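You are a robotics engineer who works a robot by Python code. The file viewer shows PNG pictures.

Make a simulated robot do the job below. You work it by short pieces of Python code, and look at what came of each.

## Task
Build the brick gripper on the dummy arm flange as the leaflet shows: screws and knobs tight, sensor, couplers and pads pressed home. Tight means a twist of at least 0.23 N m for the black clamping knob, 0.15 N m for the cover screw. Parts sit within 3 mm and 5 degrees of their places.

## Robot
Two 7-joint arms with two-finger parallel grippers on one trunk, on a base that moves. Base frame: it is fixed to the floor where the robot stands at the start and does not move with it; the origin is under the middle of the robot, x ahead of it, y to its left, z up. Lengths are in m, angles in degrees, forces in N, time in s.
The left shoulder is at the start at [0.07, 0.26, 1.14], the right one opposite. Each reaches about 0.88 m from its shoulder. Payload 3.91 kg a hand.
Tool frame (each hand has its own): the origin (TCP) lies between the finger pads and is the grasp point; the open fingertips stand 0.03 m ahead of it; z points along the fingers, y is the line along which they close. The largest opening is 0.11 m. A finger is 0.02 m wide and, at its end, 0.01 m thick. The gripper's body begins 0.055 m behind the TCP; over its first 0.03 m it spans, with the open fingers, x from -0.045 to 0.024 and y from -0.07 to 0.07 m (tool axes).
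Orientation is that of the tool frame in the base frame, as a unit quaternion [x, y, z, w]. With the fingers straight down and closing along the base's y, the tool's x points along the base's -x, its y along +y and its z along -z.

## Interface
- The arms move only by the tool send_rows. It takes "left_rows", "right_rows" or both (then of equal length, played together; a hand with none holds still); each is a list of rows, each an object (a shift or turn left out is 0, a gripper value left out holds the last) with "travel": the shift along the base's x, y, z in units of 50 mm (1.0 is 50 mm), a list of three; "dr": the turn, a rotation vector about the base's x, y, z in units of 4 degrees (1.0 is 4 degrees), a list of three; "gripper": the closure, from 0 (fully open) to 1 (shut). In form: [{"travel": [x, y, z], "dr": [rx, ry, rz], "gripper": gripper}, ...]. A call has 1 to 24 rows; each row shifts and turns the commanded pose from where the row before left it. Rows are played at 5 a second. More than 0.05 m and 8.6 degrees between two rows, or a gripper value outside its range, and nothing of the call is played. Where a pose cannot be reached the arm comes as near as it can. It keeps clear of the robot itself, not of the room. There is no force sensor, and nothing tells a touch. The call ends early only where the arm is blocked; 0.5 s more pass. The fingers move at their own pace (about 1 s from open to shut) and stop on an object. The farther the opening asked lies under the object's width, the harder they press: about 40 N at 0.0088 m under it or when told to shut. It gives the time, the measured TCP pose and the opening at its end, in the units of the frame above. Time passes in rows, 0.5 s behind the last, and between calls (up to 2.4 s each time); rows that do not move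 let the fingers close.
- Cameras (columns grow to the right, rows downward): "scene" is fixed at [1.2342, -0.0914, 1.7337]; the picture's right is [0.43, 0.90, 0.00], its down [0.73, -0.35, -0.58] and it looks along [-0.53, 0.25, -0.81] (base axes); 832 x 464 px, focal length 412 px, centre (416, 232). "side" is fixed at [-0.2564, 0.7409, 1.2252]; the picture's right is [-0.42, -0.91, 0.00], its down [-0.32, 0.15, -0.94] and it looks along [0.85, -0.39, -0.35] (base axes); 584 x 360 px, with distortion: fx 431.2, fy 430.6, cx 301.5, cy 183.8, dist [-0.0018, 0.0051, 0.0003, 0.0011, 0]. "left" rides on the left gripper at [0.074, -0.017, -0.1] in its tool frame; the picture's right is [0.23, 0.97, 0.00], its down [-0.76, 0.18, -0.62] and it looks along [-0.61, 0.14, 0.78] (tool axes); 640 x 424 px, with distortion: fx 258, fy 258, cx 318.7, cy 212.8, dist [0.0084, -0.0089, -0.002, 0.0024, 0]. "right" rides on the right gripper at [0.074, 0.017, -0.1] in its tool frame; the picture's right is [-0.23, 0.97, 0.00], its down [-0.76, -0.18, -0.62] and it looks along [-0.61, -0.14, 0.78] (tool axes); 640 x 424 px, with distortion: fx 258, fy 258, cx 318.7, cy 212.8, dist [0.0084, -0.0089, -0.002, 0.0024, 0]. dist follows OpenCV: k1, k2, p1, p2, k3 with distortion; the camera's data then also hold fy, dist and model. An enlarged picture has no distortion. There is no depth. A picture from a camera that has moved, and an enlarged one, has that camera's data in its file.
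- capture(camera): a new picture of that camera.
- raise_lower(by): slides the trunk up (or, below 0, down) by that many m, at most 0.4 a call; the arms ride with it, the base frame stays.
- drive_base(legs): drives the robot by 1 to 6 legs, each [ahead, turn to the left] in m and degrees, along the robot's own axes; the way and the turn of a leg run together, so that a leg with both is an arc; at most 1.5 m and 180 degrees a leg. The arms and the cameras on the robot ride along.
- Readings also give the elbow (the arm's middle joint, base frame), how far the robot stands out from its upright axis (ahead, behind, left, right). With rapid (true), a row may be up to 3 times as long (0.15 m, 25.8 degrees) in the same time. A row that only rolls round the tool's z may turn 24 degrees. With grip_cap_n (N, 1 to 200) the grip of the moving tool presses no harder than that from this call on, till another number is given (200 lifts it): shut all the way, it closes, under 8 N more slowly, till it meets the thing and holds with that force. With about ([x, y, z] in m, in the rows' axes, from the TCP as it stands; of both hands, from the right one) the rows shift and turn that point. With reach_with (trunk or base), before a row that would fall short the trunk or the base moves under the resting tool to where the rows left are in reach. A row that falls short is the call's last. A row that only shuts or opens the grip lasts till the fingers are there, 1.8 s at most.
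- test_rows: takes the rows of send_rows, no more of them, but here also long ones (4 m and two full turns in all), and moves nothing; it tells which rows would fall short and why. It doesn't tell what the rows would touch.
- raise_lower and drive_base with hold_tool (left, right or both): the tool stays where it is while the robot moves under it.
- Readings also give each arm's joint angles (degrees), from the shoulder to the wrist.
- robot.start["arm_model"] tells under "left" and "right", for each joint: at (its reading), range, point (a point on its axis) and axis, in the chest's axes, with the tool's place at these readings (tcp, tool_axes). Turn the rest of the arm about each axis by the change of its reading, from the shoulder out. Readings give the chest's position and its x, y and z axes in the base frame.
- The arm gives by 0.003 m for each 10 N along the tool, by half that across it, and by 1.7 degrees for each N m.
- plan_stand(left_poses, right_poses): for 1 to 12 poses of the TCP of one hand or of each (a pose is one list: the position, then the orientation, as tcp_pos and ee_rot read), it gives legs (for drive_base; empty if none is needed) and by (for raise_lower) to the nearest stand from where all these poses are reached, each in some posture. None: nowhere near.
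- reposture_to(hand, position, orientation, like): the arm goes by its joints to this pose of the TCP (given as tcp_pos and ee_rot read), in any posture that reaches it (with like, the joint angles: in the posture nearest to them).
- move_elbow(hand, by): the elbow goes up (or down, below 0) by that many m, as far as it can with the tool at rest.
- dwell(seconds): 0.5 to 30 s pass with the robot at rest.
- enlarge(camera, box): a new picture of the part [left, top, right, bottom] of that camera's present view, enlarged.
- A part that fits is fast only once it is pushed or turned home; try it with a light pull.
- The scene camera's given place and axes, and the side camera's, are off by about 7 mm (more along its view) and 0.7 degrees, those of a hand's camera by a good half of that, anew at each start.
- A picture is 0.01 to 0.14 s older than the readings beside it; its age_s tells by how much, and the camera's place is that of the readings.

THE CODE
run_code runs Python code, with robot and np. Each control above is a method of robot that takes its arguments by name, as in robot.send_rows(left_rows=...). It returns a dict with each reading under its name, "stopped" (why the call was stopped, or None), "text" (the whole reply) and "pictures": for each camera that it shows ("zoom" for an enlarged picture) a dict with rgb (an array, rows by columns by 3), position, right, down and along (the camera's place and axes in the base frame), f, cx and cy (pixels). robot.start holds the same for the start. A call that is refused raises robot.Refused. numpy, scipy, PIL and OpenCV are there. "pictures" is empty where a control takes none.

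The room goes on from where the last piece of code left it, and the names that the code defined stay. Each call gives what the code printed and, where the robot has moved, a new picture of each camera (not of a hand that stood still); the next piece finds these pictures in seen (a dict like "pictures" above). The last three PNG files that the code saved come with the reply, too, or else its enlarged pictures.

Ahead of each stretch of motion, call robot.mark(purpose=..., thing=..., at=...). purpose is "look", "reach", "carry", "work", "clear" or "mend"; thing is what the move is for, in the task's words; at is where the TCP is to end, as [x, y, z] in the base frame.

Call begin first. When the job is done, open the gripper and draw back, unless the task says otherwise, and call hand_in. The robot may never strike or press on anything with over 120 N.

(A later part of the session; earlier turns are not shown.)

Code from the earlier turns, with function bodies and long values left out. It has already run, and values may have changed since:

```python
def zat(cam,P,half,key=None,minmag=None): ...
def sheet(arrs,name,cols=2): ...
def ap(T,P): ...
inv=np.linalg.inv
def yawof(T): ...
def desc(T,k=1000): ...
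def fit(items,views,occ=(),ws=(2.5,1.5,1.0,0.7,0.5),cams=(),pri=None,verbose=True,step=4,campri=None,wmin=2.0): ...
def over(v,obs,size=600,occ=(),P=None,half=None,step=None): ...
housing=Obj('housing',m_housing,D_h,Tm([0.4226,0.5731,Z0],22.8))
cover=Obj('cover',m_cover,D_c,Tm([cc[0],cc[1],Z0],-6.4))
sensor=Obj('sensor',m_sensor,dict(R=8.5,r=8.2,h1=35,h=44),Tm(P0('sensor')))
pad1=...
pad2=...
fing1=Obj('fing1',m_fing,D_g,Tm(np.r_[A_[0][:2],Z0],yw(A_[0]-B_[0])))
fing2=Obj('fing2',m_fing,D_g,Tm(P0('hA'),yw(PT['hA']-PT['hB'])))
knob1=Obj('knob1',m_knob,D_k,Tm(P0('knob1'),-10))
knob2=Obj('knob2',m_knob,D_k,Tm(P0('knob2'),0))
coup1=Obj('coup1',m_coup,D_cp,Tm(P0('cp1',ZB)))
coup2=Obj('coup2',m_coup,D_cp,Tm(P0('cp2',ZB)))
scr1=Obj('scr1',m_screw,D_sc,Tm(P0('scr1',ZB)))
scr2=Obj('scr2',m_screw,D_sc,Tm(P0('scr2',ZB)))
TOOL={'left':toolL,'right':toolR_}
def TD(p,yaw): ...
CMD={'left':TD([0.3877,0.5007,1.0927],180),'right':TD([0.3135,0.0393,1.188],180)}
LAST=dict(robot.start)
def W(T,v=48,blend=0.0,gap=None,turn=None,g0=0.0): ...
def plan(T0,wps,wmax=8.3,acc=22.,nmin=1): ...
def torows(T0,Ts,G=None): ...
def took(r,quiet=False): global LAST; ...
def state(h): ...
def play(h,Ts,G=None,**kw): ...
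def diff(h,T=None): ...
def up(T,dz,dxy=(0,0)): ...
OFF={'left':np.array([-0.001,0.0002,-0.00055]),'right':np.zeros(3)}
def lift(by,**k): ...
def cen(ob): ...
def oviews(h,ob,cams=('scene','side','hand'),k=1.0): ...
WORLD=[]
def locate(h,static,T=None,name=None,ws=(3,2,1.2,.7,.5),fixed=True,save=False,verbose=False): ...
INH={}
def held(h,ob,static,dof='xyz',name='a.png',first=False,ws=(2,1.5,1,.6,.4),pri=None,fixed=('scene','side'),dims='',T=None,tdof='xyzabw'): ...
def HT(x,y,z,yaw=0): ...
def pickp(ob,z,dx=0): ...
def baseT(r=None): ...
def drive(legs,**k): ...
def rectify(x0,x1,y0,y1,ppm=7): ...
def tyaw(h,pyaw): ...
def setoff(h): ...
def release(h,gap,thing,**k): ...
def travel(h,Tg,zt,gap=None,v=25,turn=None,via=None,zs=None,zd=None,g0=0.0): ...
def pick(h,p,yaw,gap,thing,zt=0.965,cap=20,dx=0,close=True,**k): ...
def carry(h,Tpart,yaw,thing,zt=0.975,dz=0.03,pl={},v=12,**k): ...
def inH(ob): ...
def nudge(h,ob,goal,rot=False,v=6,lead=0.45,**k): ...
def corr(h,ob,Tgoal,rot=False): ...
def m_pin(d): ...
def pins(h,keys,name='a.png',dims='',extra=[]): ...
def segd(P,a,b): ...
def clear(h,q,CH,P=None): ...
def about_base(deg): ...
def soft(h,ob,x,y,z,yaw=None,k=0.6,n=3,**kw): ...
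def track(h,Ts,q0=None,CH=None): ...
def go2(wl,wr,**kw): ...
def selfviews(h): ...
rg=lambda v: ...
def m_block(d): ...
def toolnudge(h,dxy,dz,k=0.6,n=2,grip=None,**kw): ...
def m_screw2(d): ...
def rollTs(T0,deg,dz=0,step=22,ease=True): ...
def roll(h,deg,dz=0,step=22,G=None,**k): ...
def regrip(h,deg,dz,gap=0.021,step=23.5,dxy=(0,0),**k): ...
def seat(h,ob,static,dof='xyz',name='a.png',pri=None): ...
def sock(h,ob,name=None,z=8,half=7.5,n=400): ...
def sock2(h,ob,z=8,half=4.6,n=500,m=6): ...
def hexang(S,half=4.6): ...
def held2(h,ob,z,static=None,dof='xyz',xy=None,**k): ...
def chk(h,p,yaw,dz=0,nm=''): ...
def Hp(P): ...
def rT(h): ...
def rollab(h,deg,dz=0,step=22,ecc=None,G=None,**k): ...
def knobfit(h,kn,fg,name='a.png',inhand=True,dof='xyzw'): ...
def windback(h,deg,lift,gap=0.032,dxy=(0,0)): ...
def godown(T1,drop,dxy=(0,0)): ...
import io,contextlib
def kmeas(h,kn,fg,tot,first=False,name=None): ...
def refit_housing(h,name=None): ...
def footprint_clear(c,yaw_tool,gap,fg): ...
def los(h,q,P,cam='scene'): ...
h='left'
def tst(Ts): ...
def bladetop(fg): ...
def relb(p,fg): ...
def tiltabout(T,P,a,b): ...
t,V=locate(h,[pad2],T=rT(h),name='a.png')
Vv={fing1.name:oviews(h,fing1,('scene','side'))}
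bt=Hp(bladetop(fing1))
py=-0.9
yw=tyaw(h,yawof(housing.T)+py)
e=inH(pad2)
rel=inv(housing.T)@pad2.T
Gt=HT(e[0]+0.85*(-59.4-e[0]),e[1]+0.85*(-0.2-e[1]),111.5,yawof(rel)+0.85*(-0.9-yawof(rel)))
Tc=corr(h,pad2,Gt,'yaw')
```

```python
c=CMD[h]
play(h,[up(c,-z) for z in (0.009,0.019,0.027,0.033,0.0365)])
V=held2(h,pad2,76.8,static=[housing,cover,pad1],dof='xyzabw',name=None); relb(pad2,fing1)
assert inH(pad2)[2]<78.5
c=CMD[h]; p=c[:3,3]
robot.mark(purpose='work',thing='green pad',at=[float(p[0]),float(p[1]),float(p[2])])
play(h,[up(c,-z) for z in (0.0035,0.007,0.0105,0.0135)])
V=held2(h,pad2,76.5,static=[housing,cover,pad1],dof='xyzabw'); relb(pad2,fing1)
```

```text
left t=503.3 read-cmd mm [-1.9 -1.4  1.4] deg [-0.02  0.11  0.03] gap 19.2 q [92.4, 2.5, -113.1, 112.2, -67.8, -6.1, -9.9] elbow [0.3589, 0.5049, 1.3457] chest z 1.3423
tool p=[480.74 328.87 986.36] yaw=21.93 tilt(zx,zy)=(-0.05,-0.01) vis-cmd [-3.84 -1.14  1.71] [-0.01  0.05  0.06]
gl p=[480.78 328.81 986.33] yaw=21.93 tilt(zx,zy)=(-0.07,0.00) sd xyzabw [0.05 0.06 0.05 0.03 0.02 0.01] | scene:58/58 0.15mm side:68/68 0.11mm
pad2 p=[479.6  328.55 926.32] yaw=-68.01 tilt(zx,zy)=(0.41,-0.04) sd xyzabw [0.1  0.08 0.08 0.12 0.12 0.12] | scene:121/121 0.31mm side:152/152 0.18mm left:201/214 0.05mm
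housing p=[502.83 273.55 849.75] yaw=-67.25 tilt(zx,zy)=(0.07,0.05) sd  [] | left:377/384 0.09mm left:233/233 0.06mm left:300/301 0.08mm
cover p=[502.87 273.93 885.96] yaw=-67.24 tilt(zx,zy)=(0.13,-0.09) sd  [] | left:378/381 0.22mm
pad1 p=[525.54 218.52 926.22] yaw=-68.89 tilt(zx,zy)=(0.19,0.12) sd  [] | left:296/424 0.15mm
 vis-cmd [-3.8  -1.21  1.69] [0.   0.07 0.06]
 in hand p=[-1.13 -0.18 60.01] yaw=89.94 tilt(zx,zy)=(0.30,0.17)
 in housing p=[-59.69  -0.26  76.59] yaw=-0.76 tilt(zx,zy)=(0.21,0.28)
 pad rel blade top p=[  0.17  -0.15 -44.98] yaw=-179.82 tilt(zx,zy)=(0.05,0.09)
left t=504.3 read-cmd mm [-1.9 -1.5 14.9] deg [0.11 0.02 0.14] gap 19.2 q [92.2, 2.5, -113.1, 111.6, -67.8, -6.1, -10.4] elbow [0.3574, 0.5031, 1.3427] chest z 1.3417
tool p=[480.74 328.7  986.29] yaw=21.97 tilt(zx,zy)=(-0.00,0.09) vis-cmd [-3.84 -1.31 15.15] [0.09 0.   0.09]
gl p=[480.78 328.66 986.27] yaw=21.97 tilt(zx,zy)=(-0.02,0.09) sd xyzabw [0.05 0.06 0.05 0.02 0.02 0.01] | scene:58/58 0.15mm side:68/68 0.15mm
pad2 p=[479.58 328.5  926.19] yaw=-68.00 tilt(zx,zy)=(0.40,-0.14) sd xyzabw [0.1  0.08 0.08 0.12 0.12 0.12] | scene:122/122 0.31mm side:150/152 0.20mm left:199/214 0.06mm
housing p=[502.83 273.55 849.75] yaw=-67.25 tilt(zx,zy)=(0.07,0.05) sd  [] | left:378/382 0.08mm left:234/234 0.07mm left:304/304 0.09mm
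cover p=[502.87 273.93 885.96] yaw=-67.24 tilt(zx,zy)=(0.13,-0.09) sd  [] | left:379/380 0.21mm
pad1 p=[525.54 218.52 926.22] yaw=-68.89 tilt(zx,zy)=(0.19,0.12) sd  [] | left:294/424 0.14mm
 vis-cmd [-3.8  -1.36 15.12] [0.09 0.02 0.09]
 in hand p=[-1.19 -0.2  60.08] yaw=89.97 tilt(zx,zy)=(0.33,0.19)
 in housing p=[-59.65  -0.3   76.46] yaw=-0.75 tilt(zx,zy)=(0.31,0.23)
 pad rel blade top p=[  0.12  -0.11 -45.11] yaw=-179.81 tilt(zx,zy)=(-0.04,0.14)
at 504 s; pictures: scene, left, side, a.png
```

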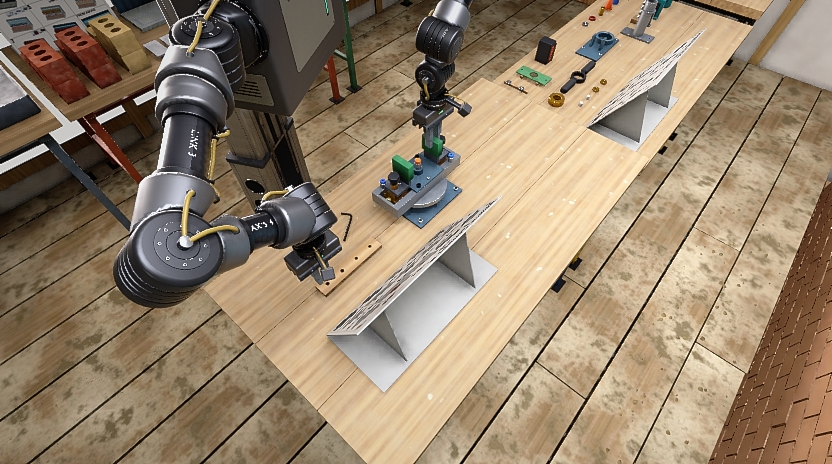

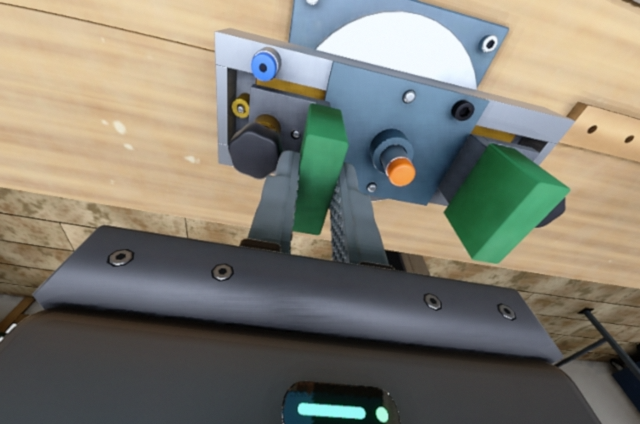

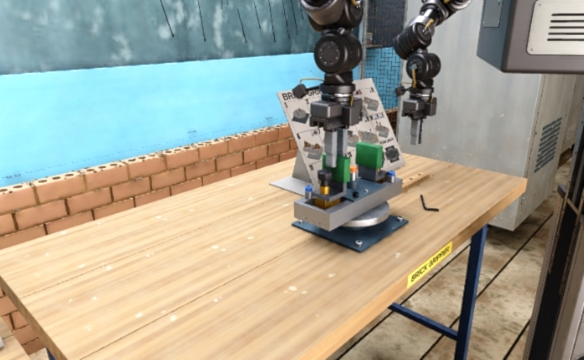

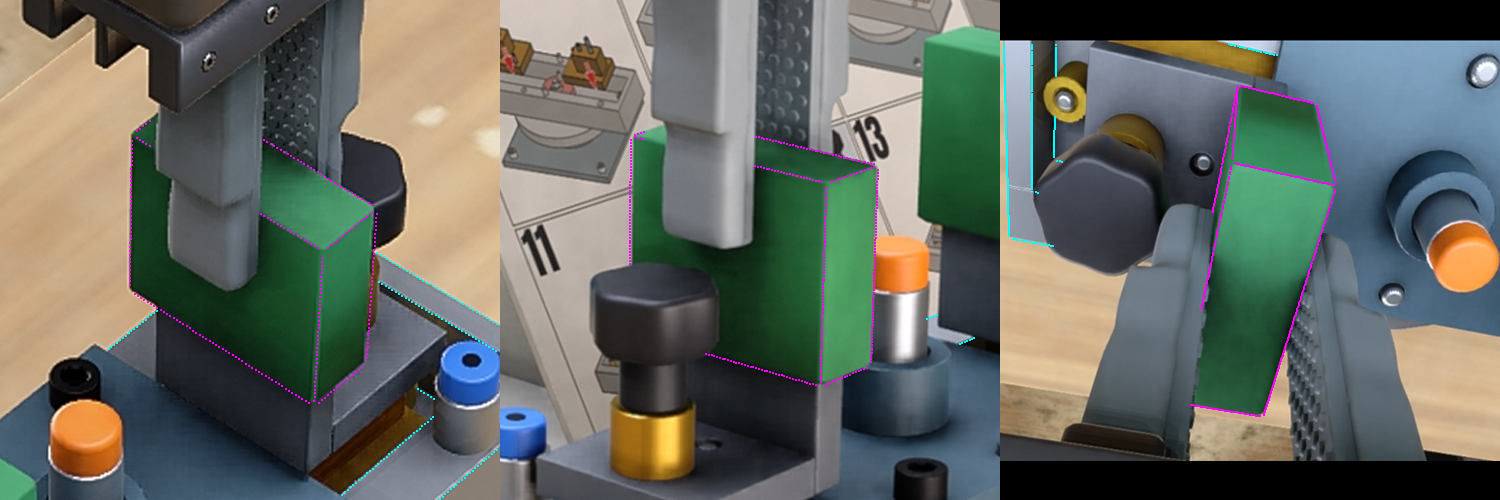

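```python
c=CMD[h]
play(h,[up(c,z) for z in (0.006,0.012,0.0158,0.0179)])
V=held2(h,pad2,77.2,static=[housing,cover,pad1],dof='xyzabw'); relb(pad2,fing1)
```

```text
left t=505.6 read-cmd mm [-1.9 -1.4  1. ] deg [-0.02  0.11  0.03] gap 19.0 q [92.6, 2.7, -112.6, 112.5, -68.1, -5.9, -9.8] elbow [0.3587, 0.506, 1.3462] chest z 1.3415
tool p=[481.04 328.99 989.47] yaw=21.87 tilt(zx,zy)=(0.01,-0.18) vis-cmd [-3.55 -1.02  0.43] [-0.18 -0.01 -0.  ]
gl p=[481.08 328.95 989.42] yaw=21.87 tilt(zx,zy)=(-0.01,-0.18) sd xyzabw [0.05 0.05 0.05 0.02 0.02 0.01] | scene:58/58 0.14mm side:68/68 0.10mm
pad2 p=[479.8  328.46 929.32] yaw=-68.14 tilt(zx,zy)=(0.53,0.13) sd xyzabw [0.1  0.08 0.09 0.12 0.12 0.12] | scene:122/122 0.24mm side:149/152 0.19mm left:206/216 0.08mm
housing p=[502.83 273.55 849.75] yaw=-67.25 tilt(zx,zy)=(0.07,0.05) sd  [] | left:380/388 0.09mm left:234/234 0.06mm left:302/303 0.08mm
cover p=[502.87 273.93 885.96] yaw=-67.24 tilt(zx,zy)=(0.13,-0.09) sd  [] | left:377/381 0.22mm
pad1 p=[525.54 218.52 926.22] yaw=-68.89 tilt(zx,zy)=(0.19,0.12) sd  [] | left:294/423 0.16mm
 vis-cmd [-3.5  -1.07  0.38] [-0.18  0.01 -0.  ]
 in hand p=[-1.29 -0.2  60.11] yaw=90.01 tilt(zx,zy)=(0.46,0.24)
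 in housing p=[-59.53  -0.12  79.58] yaw=-0.89 tilt(zx,zy)=(0.10,0.45)
 pad rel blade top p=[  0.02  -0.28 -41.98] yaw=-179.95 tilt(zx,zy)=(0.16,-0.08)
at 506 s; pictures: scene, left, side, a.png
```

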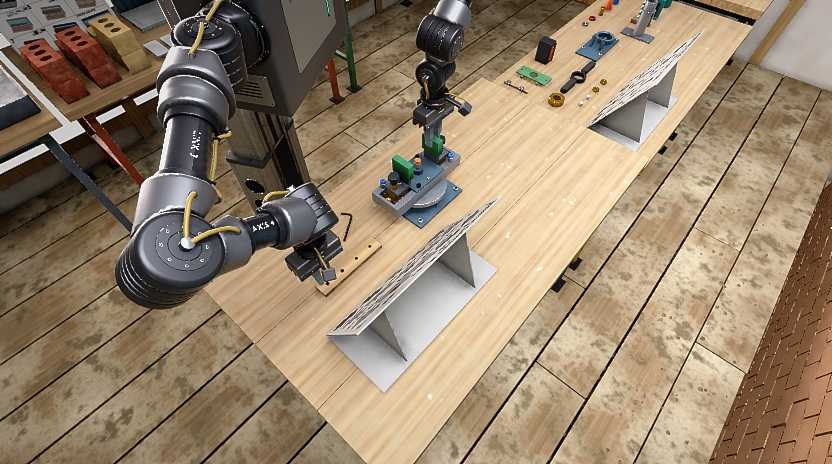

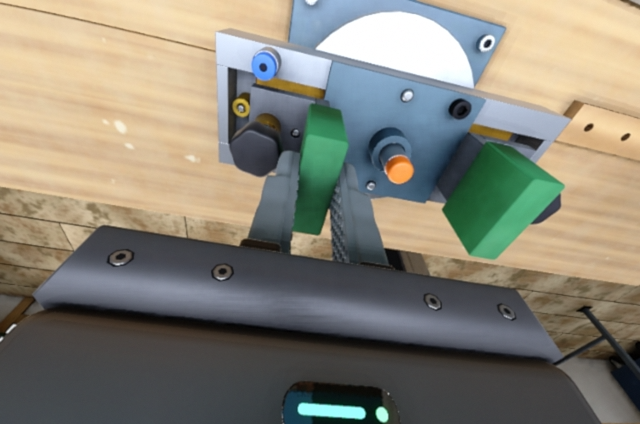

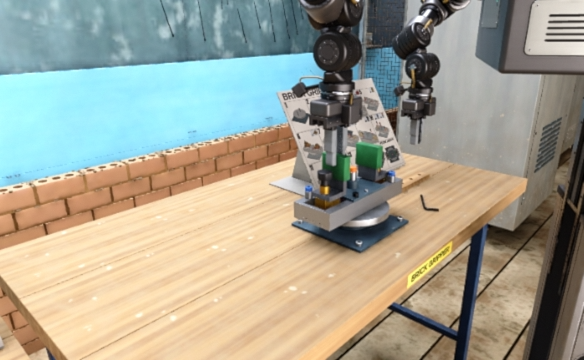

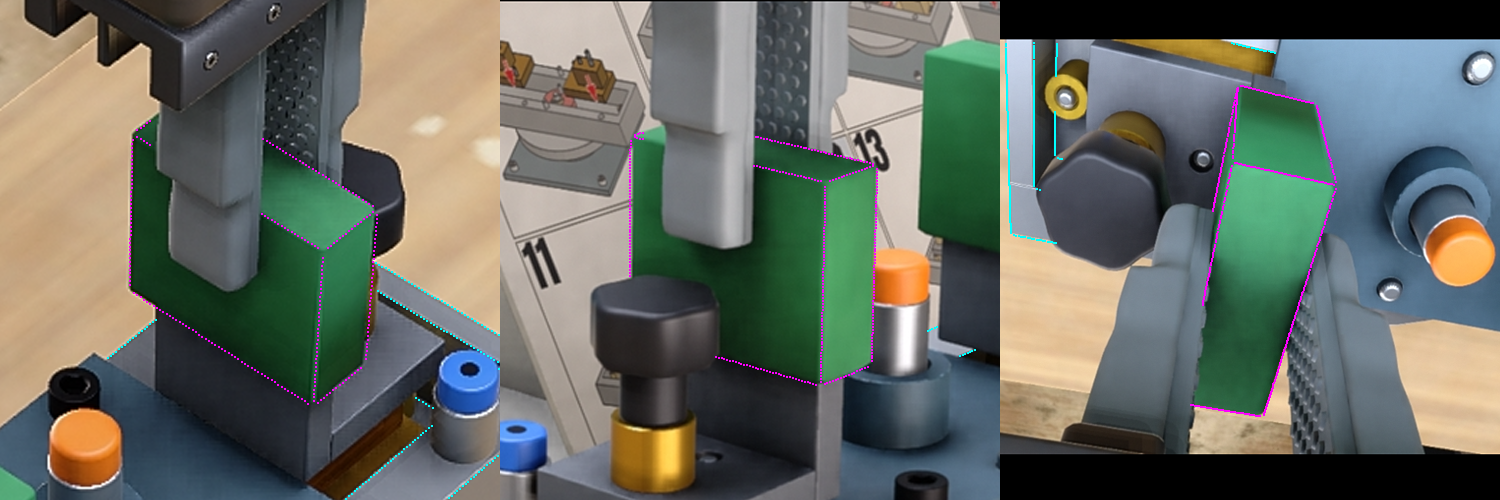

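```python
c=CMD[h]; p=c[:3,3]
robot.mark(purpose='mend',thing='green pad',at=[float(p[0]),float(p[1]),float(p[2]+0.047)])
play(h,[up(c,z) for z in (0.008,0.022,0.038,0.047)])
def pm(z,name=None,static=None):
    with contextlib.redirect_stdout(io.StringIO()): held2(h,pad2,z,static=static or [housing,cover,pad1],dof='xyzabw',name=name)
    d=diff(h); print('tool z %.2f'%(TOOL[h].T[2,3]*1000),'vis-cmd',*d,'pad',desc(inv(housing.T)@pad2.T))
pm(126.5,'a.png'); relb(pad2,fing1)
```

```text
left t=507.0 read-cmd mm [-2.8 -2.4  0.4] deg [-0.02  0.11  0.03] gap 19.0 q [97.8, 3.6, -108.5, 116.3, -70.4, -0.7, -6.7] elbow [0.3544, 0.5063, 1.3853] chest z 1.3416
tool z 1036.27 vis-cmd [-4.2  -1.06  0.22] [-0.18  0.01  0.05] pad p=[-59.84  -0.72 126.69] yaw=-0.70 tilt(zx,zy)=(0.06,0.40)
 pad rel blade top p=[0.53 0.63 5.13] yaw=-179.77 tilt(zx,zy)=(0.21,-0.03)
at 507 s; pictures: scene, left, side, a.png
```

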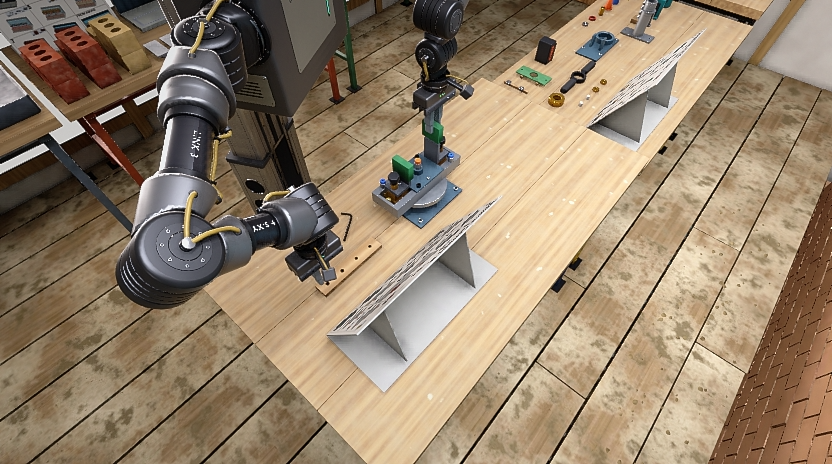

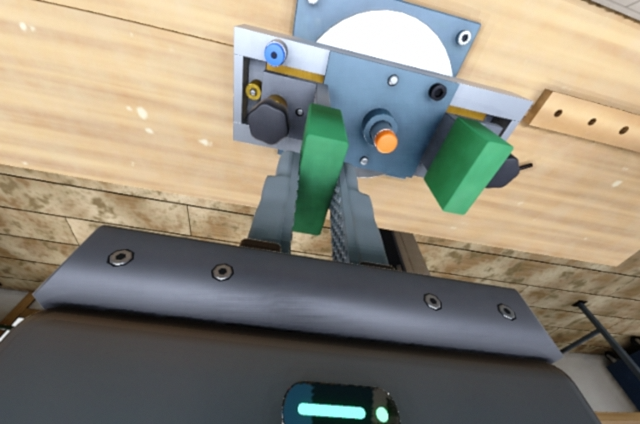

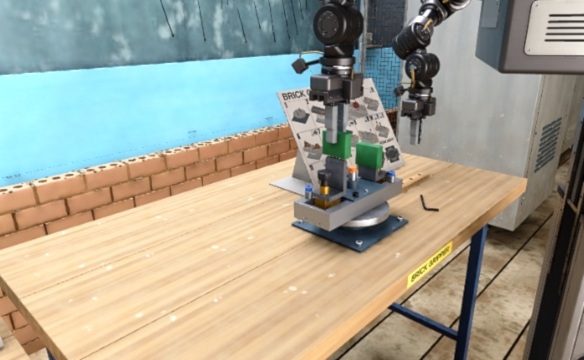

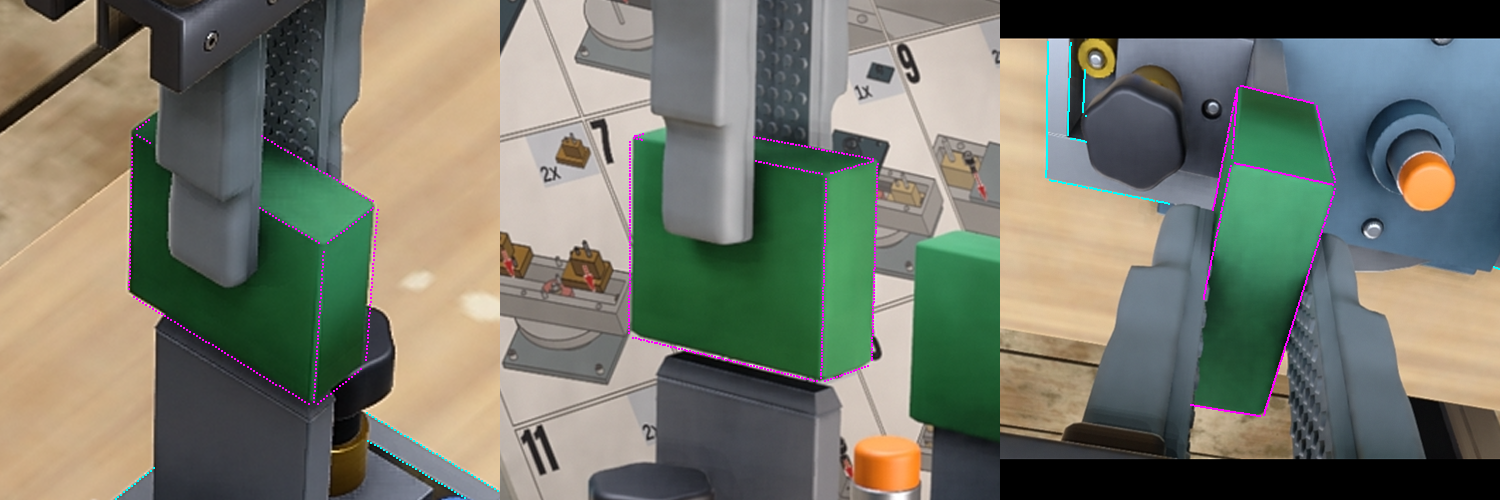

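```python
c=CMD[h]; p=c[:3,3]
robot.mark(purpose='mend',thing='green pad',at=[float(p[0]),float(p[1]),float(p[2]-0.050)])
play(h,[up(c,-z) for z in (0.003,0.008,0.016,0.026,0.036,0.044,0.0485,0.0497)])
pm(77.0)
c=CMD[h]; play(h,[up(c,-0.0018)]); pm(76.6,'a.png')
```

```text
left t=508.7 read-cmd mm [-1.8 -1.7  2.3] deg [-0.02  0.11  0.03] gap 19.0 q [92.5, 2.5, -113.2, 112.2, -67.6, -6.1, -9.9] elbow [0.3594, 0.5023, 1.3474] chest z 1.3419
tool z 987.20 vis-cmd [-3.38 -1.26  0.86] [-0.15  0.03  0.06] pad p=[-59.36  -0.03  77.45] yaw=-0.77 tilt(zx,zy)=(0.11,0.40)
left t=509.1 read-cmd mm [-2.6 -2.1  3.4] deg [0.11 0.02 0.03] gap 19.0 q [92.3, 2.4, -113.3, 112.2, -67.6, -6.4, -9.9] elbow [0.3584, 0.5031, 1.3469] chest z 1.3419
tool z 986.31 vis-cmd [-3.75 -1.25  1.76] [ 0.   -0.02  0.07] pad p=[-59.65  -0.3   76.51] yaw=-0.83 tilt(zx,zy)=(0.28,0.34)
at 509 s; pictures: scene, left, side, a.png
```

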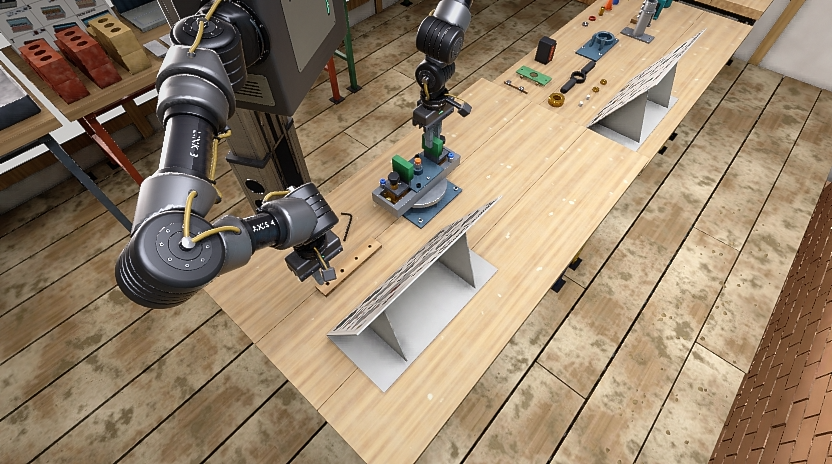

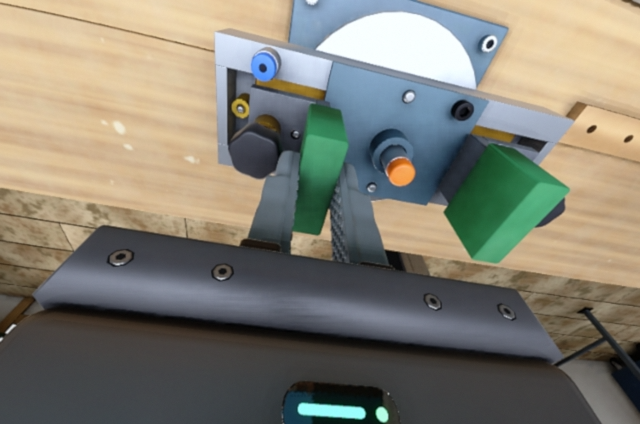

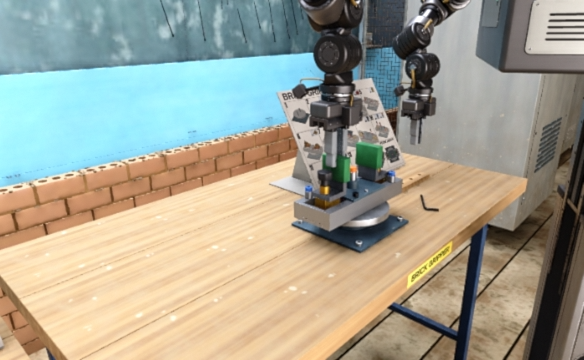

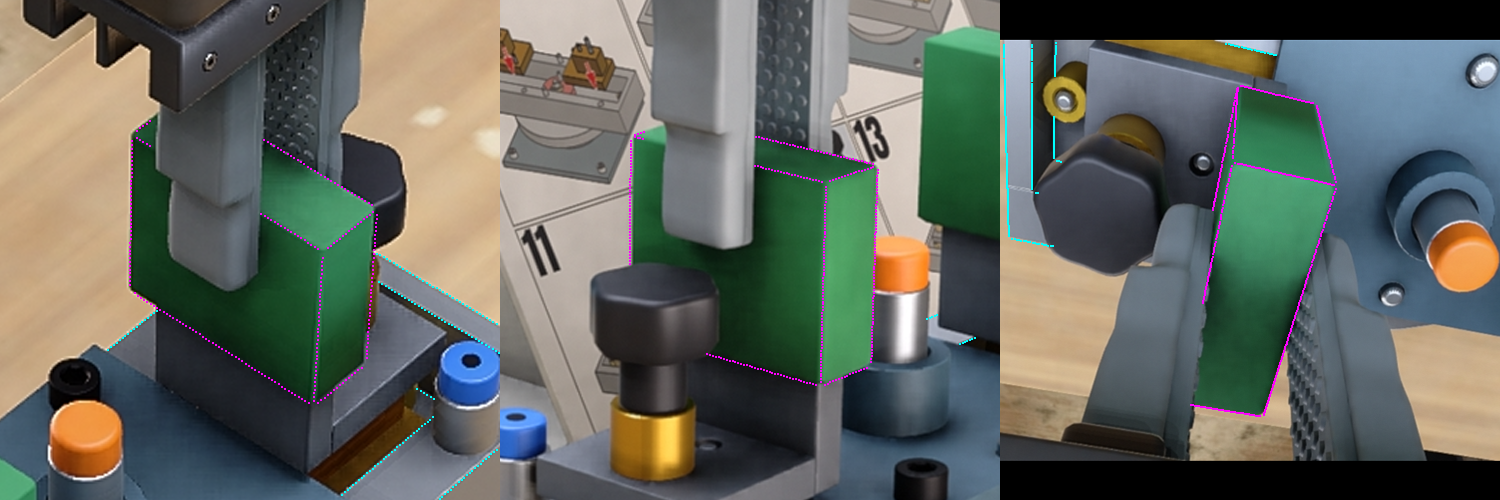

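```python
c=CMD[h]; p=c[:3,3]
robot.mark(purpose='work',thing='green pad',at=[float(p[0]),float(p[1]),float(p[2])])
play(h,[up(c,-z) for z in (0.004,0.008,0.0115,0.014)]); pm(76.5)
c=CMD[h]; play(h,[up(c,z) for z in (0.006,0.012,0.015,0.0163,0.0172)]); pm(76.8,'a.png'); relb(pad2,fing1)
```

```text
left t=510.0 read-cmd mm [-2.6 -2.2 17.3] deg [0.11 0.02 0.03] gap 19.0 q [92.1, 2.4, -113.3, 111.6, -67.7, -6.3, -10.4] elbow [0.3601, 0.5032, 1.3445] chest z 1.3432
tool z 986.28 vis-cmd [-3.76 -1.42 15.73] [ 0.09 -0.06  0.07] pad p=[-59.58  -0.29  76.46] yaw=-0.82 tilt(zx,zy)=(0.34,0.24)
left t=511.1 read-cmd mm [-2.5 -2.   0.2] deg [-0.02  0.11  0.03] gap 19.0 q [92.3, 2.5, -113.1, 112.3, -67.8, -6.4, -9.8] elbow [0.3582, 0.5031, 1.3458] chest z 1.3419
tool z 986.31 vis-cmd [-3.77 -1.26 -1.43] [-0.02 -0.06  0.08] pad p=[-59.59  -0.28  76.52] yaw=-0.78 tilt(zx,zy)=(0.23,0.29)
 pad rel blade top p=[  0.07  -0.13 -45.04] yaw=-179.84 tilt(zx,zy)=(0.04,0.08)
at 511 s; pictures: scene, side, a.png
```

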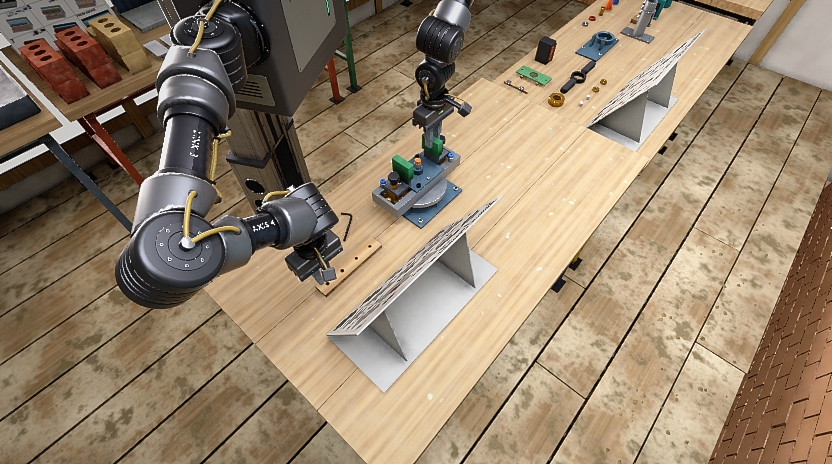

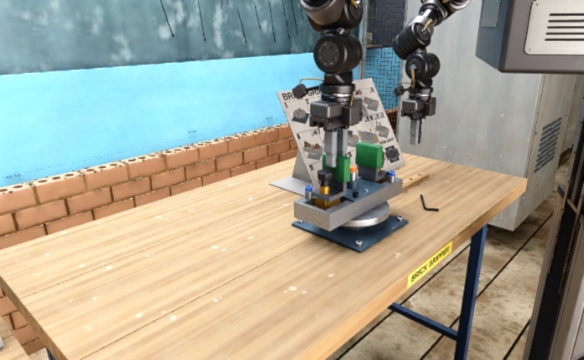

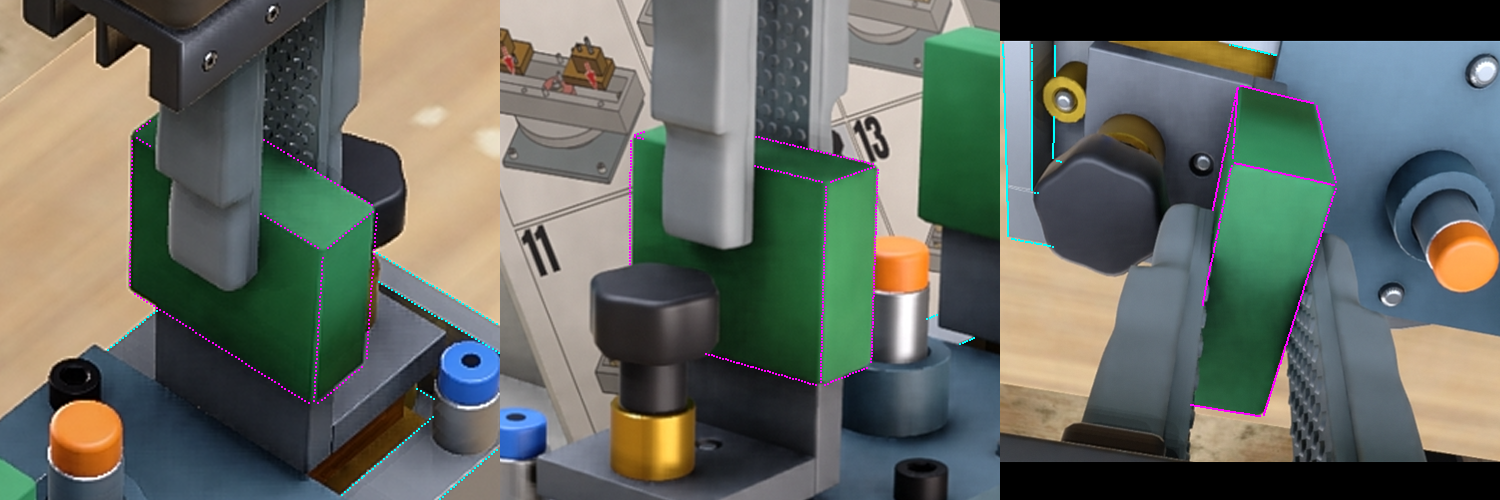

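```python
c=CMD[h]; play(h,[up(c,0.0007)]); pm(76.8,'a.png'); relb(pad2,fing1)
```

```text
left t=511.4 read-cmd mm [-2.5 -2.  -0.5] deg [-0.    0.    0.27] gap 19.0 q [92.3, 2.5, -113.1, 112.3, -67.8, -6.4, -9.8] elbow [0.3582, 0.5031, 1.3458] chest z 1.3421
tool z 986.33 vis-cmd [-3.73 -1.2  -2.12] [-0.05 -0.04  0.08] pad p=[-59.61  -0.27  76.55] yaw=-0.79 tilt(zx,zy)=(0.21,0.34)
 pad rel blade top p=[  0.09  -0.15 -45.02] yaw=-179.85 tilt(zx,zy)=(0.05,0.03)
at 511 s; pictures: scene, side, a.png
```

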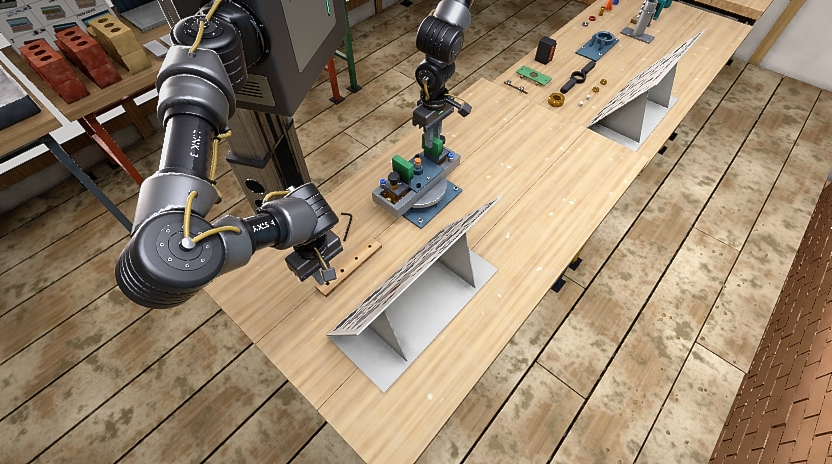

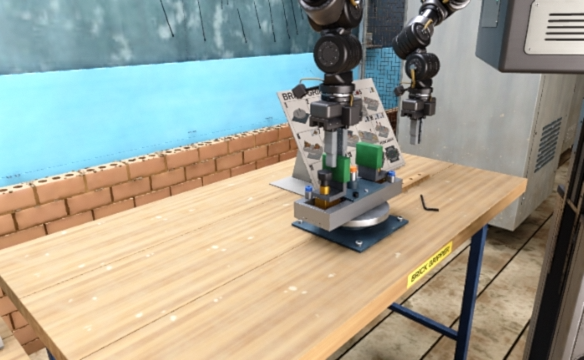

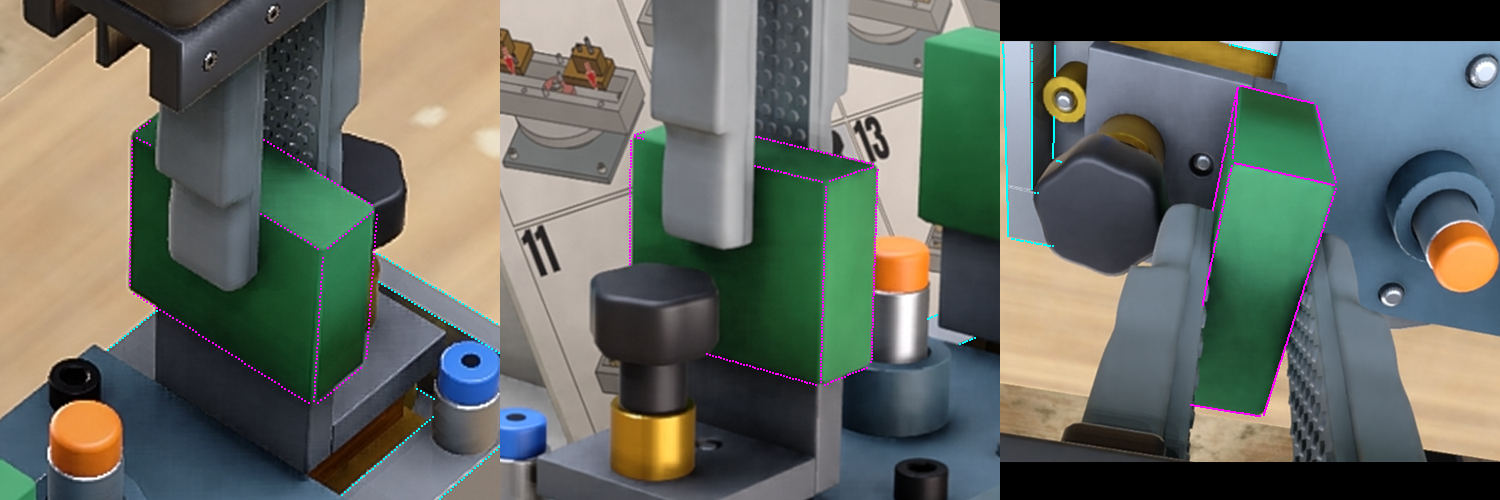

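```python
c=CMD[h]
Tend=TD([0.40,0.47,1.10],22)
robot.mark(purpose='clear',thing='green pad',at=[0.40,0.47,1.10])
c1=up(c,-0.002)
wl=[W(up(c1,0.075),blend=0.03,v=40),W(Tend,gap=0.11,v=45,g0=0.0)]
Ts,G=plan(c1,wl); print(len(Ts),G,[np.round(T[:3,3],3).tolist() for T in Ts])
print(robot.test_rows(left_rows=torows(c,Ts))['text'][:300])
```

```text
8 [None, None, 0.11, None, None, None, None, None] [[0.485, 0.33, 0.996], [0.485, 0.33, 1.024], [0.48, 0.338, 1.058], [0.46, 0.37, 1.073], [0.439, 0.405, 1.082], [0.419, 0.439, 1.091], [0.405, 0.462, 1.098], [0.4, 0.47, 1.1]]
every row is in reach
at 511 s; pictures: scene, side
```

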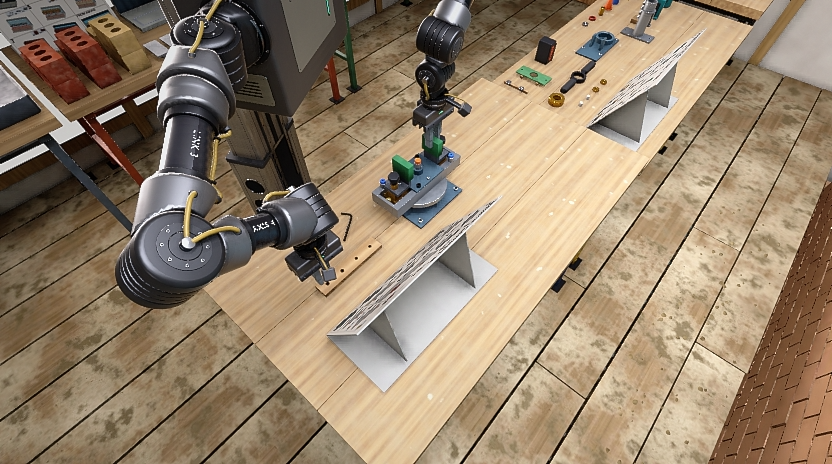

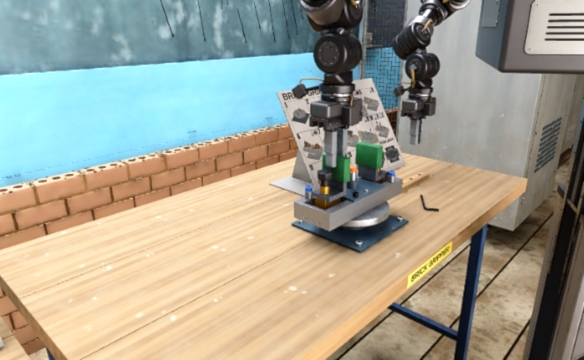

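```python
play(h,[c1,c1],[None,0.030])
rr=[{'gripper':0.0}]+[{} for _ in Ts[1:]]
rr=[dict(travel=[0,0,0],dr=[0,0,0],**r) for r in rr]
r=robot.send_rows(left_rows=torows(CMD[h],Ts,G),right_rows=rr); took(r); CMD[h]=Ts[-1].copy(); print(r['stopped']); state('left'); state('right')
if pad2 not in WORLD: WORLD.append(pad2)
for o in (pad1,pad2,fing1,fing2,knob1,knob2,sensor,coup1,coup2,scr1,scr2,cover,housing):
    T0=o.T.copy(); o.pri=[1,1,1,.7,.7,1]
    try:
        Vv={o.name:oviews(h,o,('scene','side'),1.15)}
        with contextlib.redirect_stdout(io.StringIO()): fit([(o,'xyzabw' if o in (pad1,pad2,fing1,fing2) else 'xyz','')],Vv,[w for w in WORLD if w is not o],ws=(2,1.5,1,.6))
        print(o.name,desc(inv(housing.T)@o.T),' moved',np.round((o.T[:3,3]-T0[:3,3])*1000,2))
    except Exception as e: print(o.name,e)
    if o not in (pad1,pad2): o.T=T0
P=ap(housing.T,(0,0,0.05))
sheet([over(v,[],900,P=P,half=0.16) for v in (zat('side',P,0.16),zat('scene',P,0.16))],'b.png',2)
```

```text
left t=512.1 read-cmd mm [-1.1 -1.7  1.9] deg [-0.13  0.09  0.14] gap 29.9 q [92.2, 2.6, -113.0, 112.1, -67.8, -6.2, -10.1] elbow [0.3582, 0.5031, 1.3458] chest z 1.3422
None
left t=514.2 read-cmd mm [-2.4 -1.2  0.4] deg [ 0.04 -0.22 -0.21] gap 109.8 q [110.3, 28.0, -114.6, 121.9, -68.1, 7.3, -26.5] elbow [0.1989, 0.5755, 1.4477] chest z 1.3402
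right t=514.2 read-cmd mm [ 2.2  0.4 -3.4] deg [-0.04  0.23 -0.19] gap 109.9 q [78.6, 72.7, -122.8, 138.0, -59.9, -33.3, -2.9] elbow [0.8598, -0.243, 1.2973] chest z 1.3402
pad1 p=[59.68 -0.36 76.45] yaw=-1.65 tilt(zx,zy)=(-0.15,0.07)  moved [ 0.12 -0.08 -0.  ]
pad2 p=[-59.43  -0.2   77.62] yaw=-1.78 tilt(zx,zy)=(0.13,0.19)  moved [ 0.14 -0.14  1.07]
fing1 p=[-95.56  -0.09  46.13] yaw=179.35 tilt(zx,zy)=(-0.08,0.34)  moved [ 0.   -0.17  0.04]
fing2 p=[95.87 -0.43 46.38] yaw=-0.77 tilt(zx,zy)=(0.24,-0.21)  moved [ 0.11  0.14 -0.01]
knob1 p=[-94.81   0.41  55.56] yaw=53.49 tilt(zx,zy)=(-0.72,-0.30)  moved [-0.36  0.2  -0.14]
knob2 p=[95.11 -0.43 55.64] yaw=-113.02 tilt(zx,zy)=(0.00,0.00)  moved [-0.16  0.31 -0.16]
sensor p=[-0.03 -0.13 42.14] yaw=-0.00 tilt(zx,zy)=(0.00,0.00)  moved [ 0.   -0.34  0.14]
coup1 p=[-99.98  38.71  36.54] yaw=66.94 tilt(zx,zy)=(-0.29,-0.54)  moved [-0.17  0.12 -0.02]
coup2 p=[100.25 -38.34  36.46] yaw=67.32 tilt(zx,zy)=(-0.20,-0.17)  moved [ 0.31 -0.31 -0.06]
scr1 p=[39.98 38.58 41.84] yaw=-0.00 tilt(zx,zy)=(0.00,0.00)  moved [-0.02  0.12  0.05]
scr2 p=[-40.07 -38.54  41.73] yaw=-0.00 tilt(zx,zy)=(0.00,0.00)  moved [ 0.03  0.09 -0.07]
cover p=[ 0.02  0.02 35.97] yaw=0.01 tilt(zx,zy)=(0.15,0.00)  moved [ 0.03 -0.37 -0.24]
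housing p=[0. 0. 0.] yaw=0.00 tilt(zx,zy)=(0.00,0.00)  moved [ 0.01 -0.05  0.11]
at 514 s; pictures: scene, right, left, side, b.png
```

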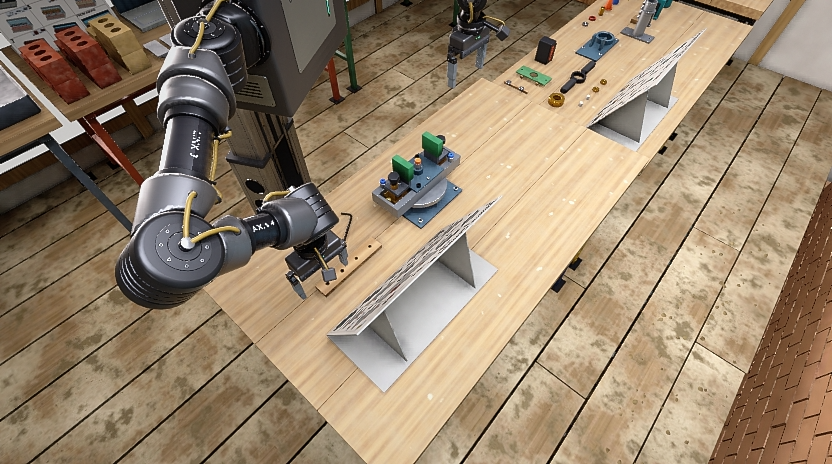

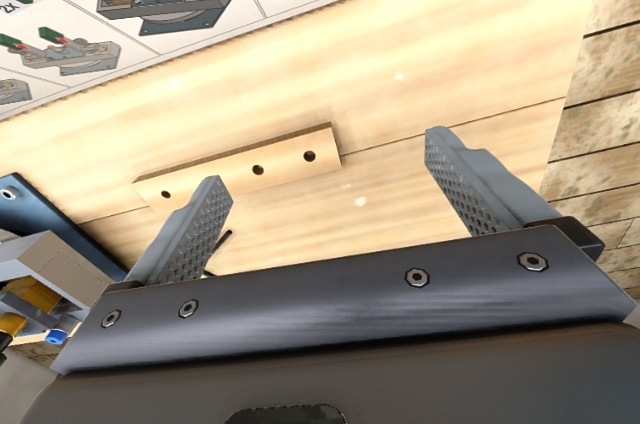

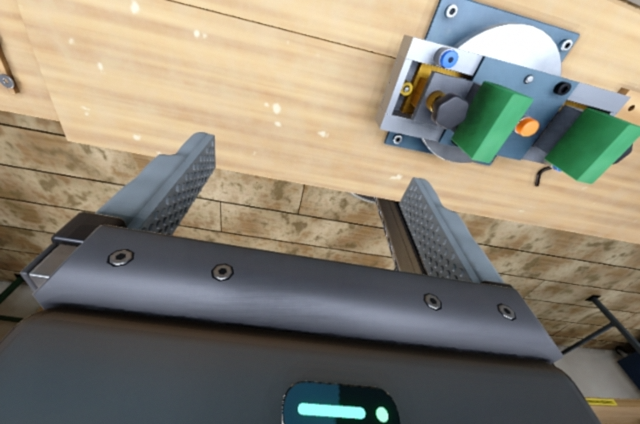

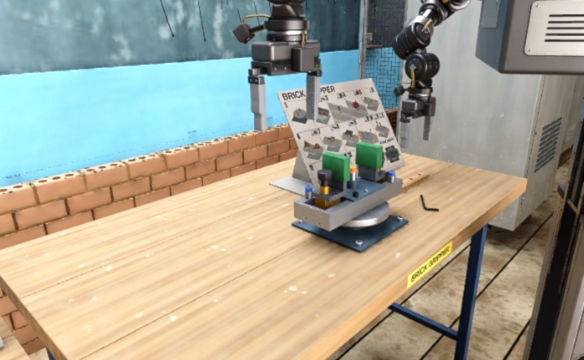

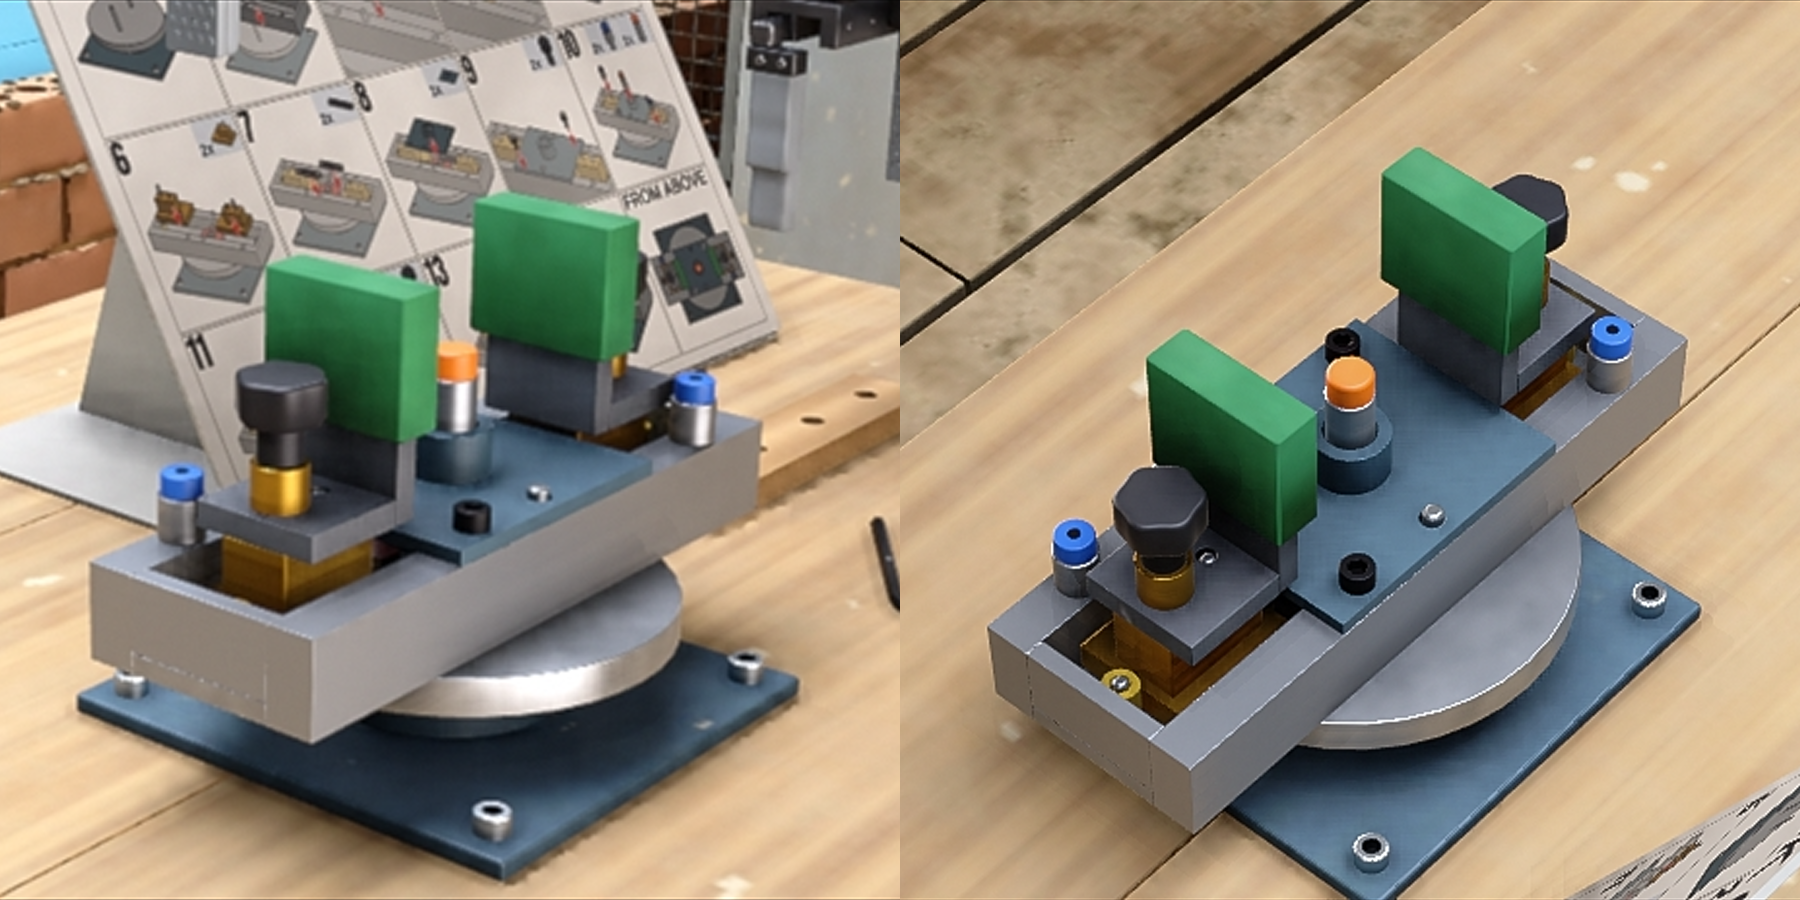

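```python
TOOL[h].T=rT(h)
ims=[]
for o,fg in ((pad2,fing1),(pad1,fing2)):
    for z0 in (76.4,77.6):
        e=inH(o); o.T=HT(e[0],e[1],z0,-0.9); o.pri=[2,2,2,1,1,2]
        Vv={o.name:oviews(h,o,('scene','side'),1.15)}
        fit([(o,'xyz','')],Vv,[w for w in WORLD if w is not o],ws=(2,1.5,1,.6,.4)); print(o.name,z0,desc(inv(housing.T)@o.T))
    e=inH(o); Tk=o.T.copy(); o.T=HT(e[0],e[1],76.5,-0.9)
    ims+=[over(v,[o],700,occ=[w for w in WORLD if w is not o],P=cen(o)[0],half=cen(o)[1]*1.15) for v in Vv[o.name]]; o.T=Tk
sheet(ims,'a.png',2)
```

```text
pad2 p=[480.16 328.33 927.31] yaw=-68.15 tilt(zx,zy)=(0.07,0.05) sd xyz [0.13 0.08 0.06] | scene:151/151 0.23mm side:179/189 0.14mm
pad2 76.4 p=[-59.26   0.16  77.58] yaw=-0.90 tilt(zx,zy)=(0.00,0.00)
pad2 p=[480.14 328.35 927.32] yaw=-68.15 tilt(zx,zy)=(0.07,0.05) sd xyz [0.13 0.08 0.06] | scene:151/151 0.22mm side:183/189 0.16mm
pad2 77.6 p=[-59.3    0.16  77.59] yaw=-0.90 tilt(zx,zy)=(0.00,0.00)
pad1 p=[525.67 218.55 926.21] yaw=-68.15 tilt(zx,zy)=(0.07,0.05) sd xyz [0.13 0.08 0.07] | scene:138/143 0.20mm side:197/198 0.26mm
pad1 76.4 p=[59.57 -0.32 76.45] yaw=-0.90 tilt(zx,zy)=(0.00,0.00)
pad1 p=[525.66 218.51 926.21] yaw=-68.15 tilt(zx,zy)=(0.07,0.05) sd xyz [0.13 0.08 0.07] | scene:139/144 0.20mm side:197/198 0.25mm
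pad1 77.6 p=[59.61 -0.34 76.44] yaw=-0.90 tilt(zx,zy)=(0.00,0.00)
at 514 s; pictures: a.png
```

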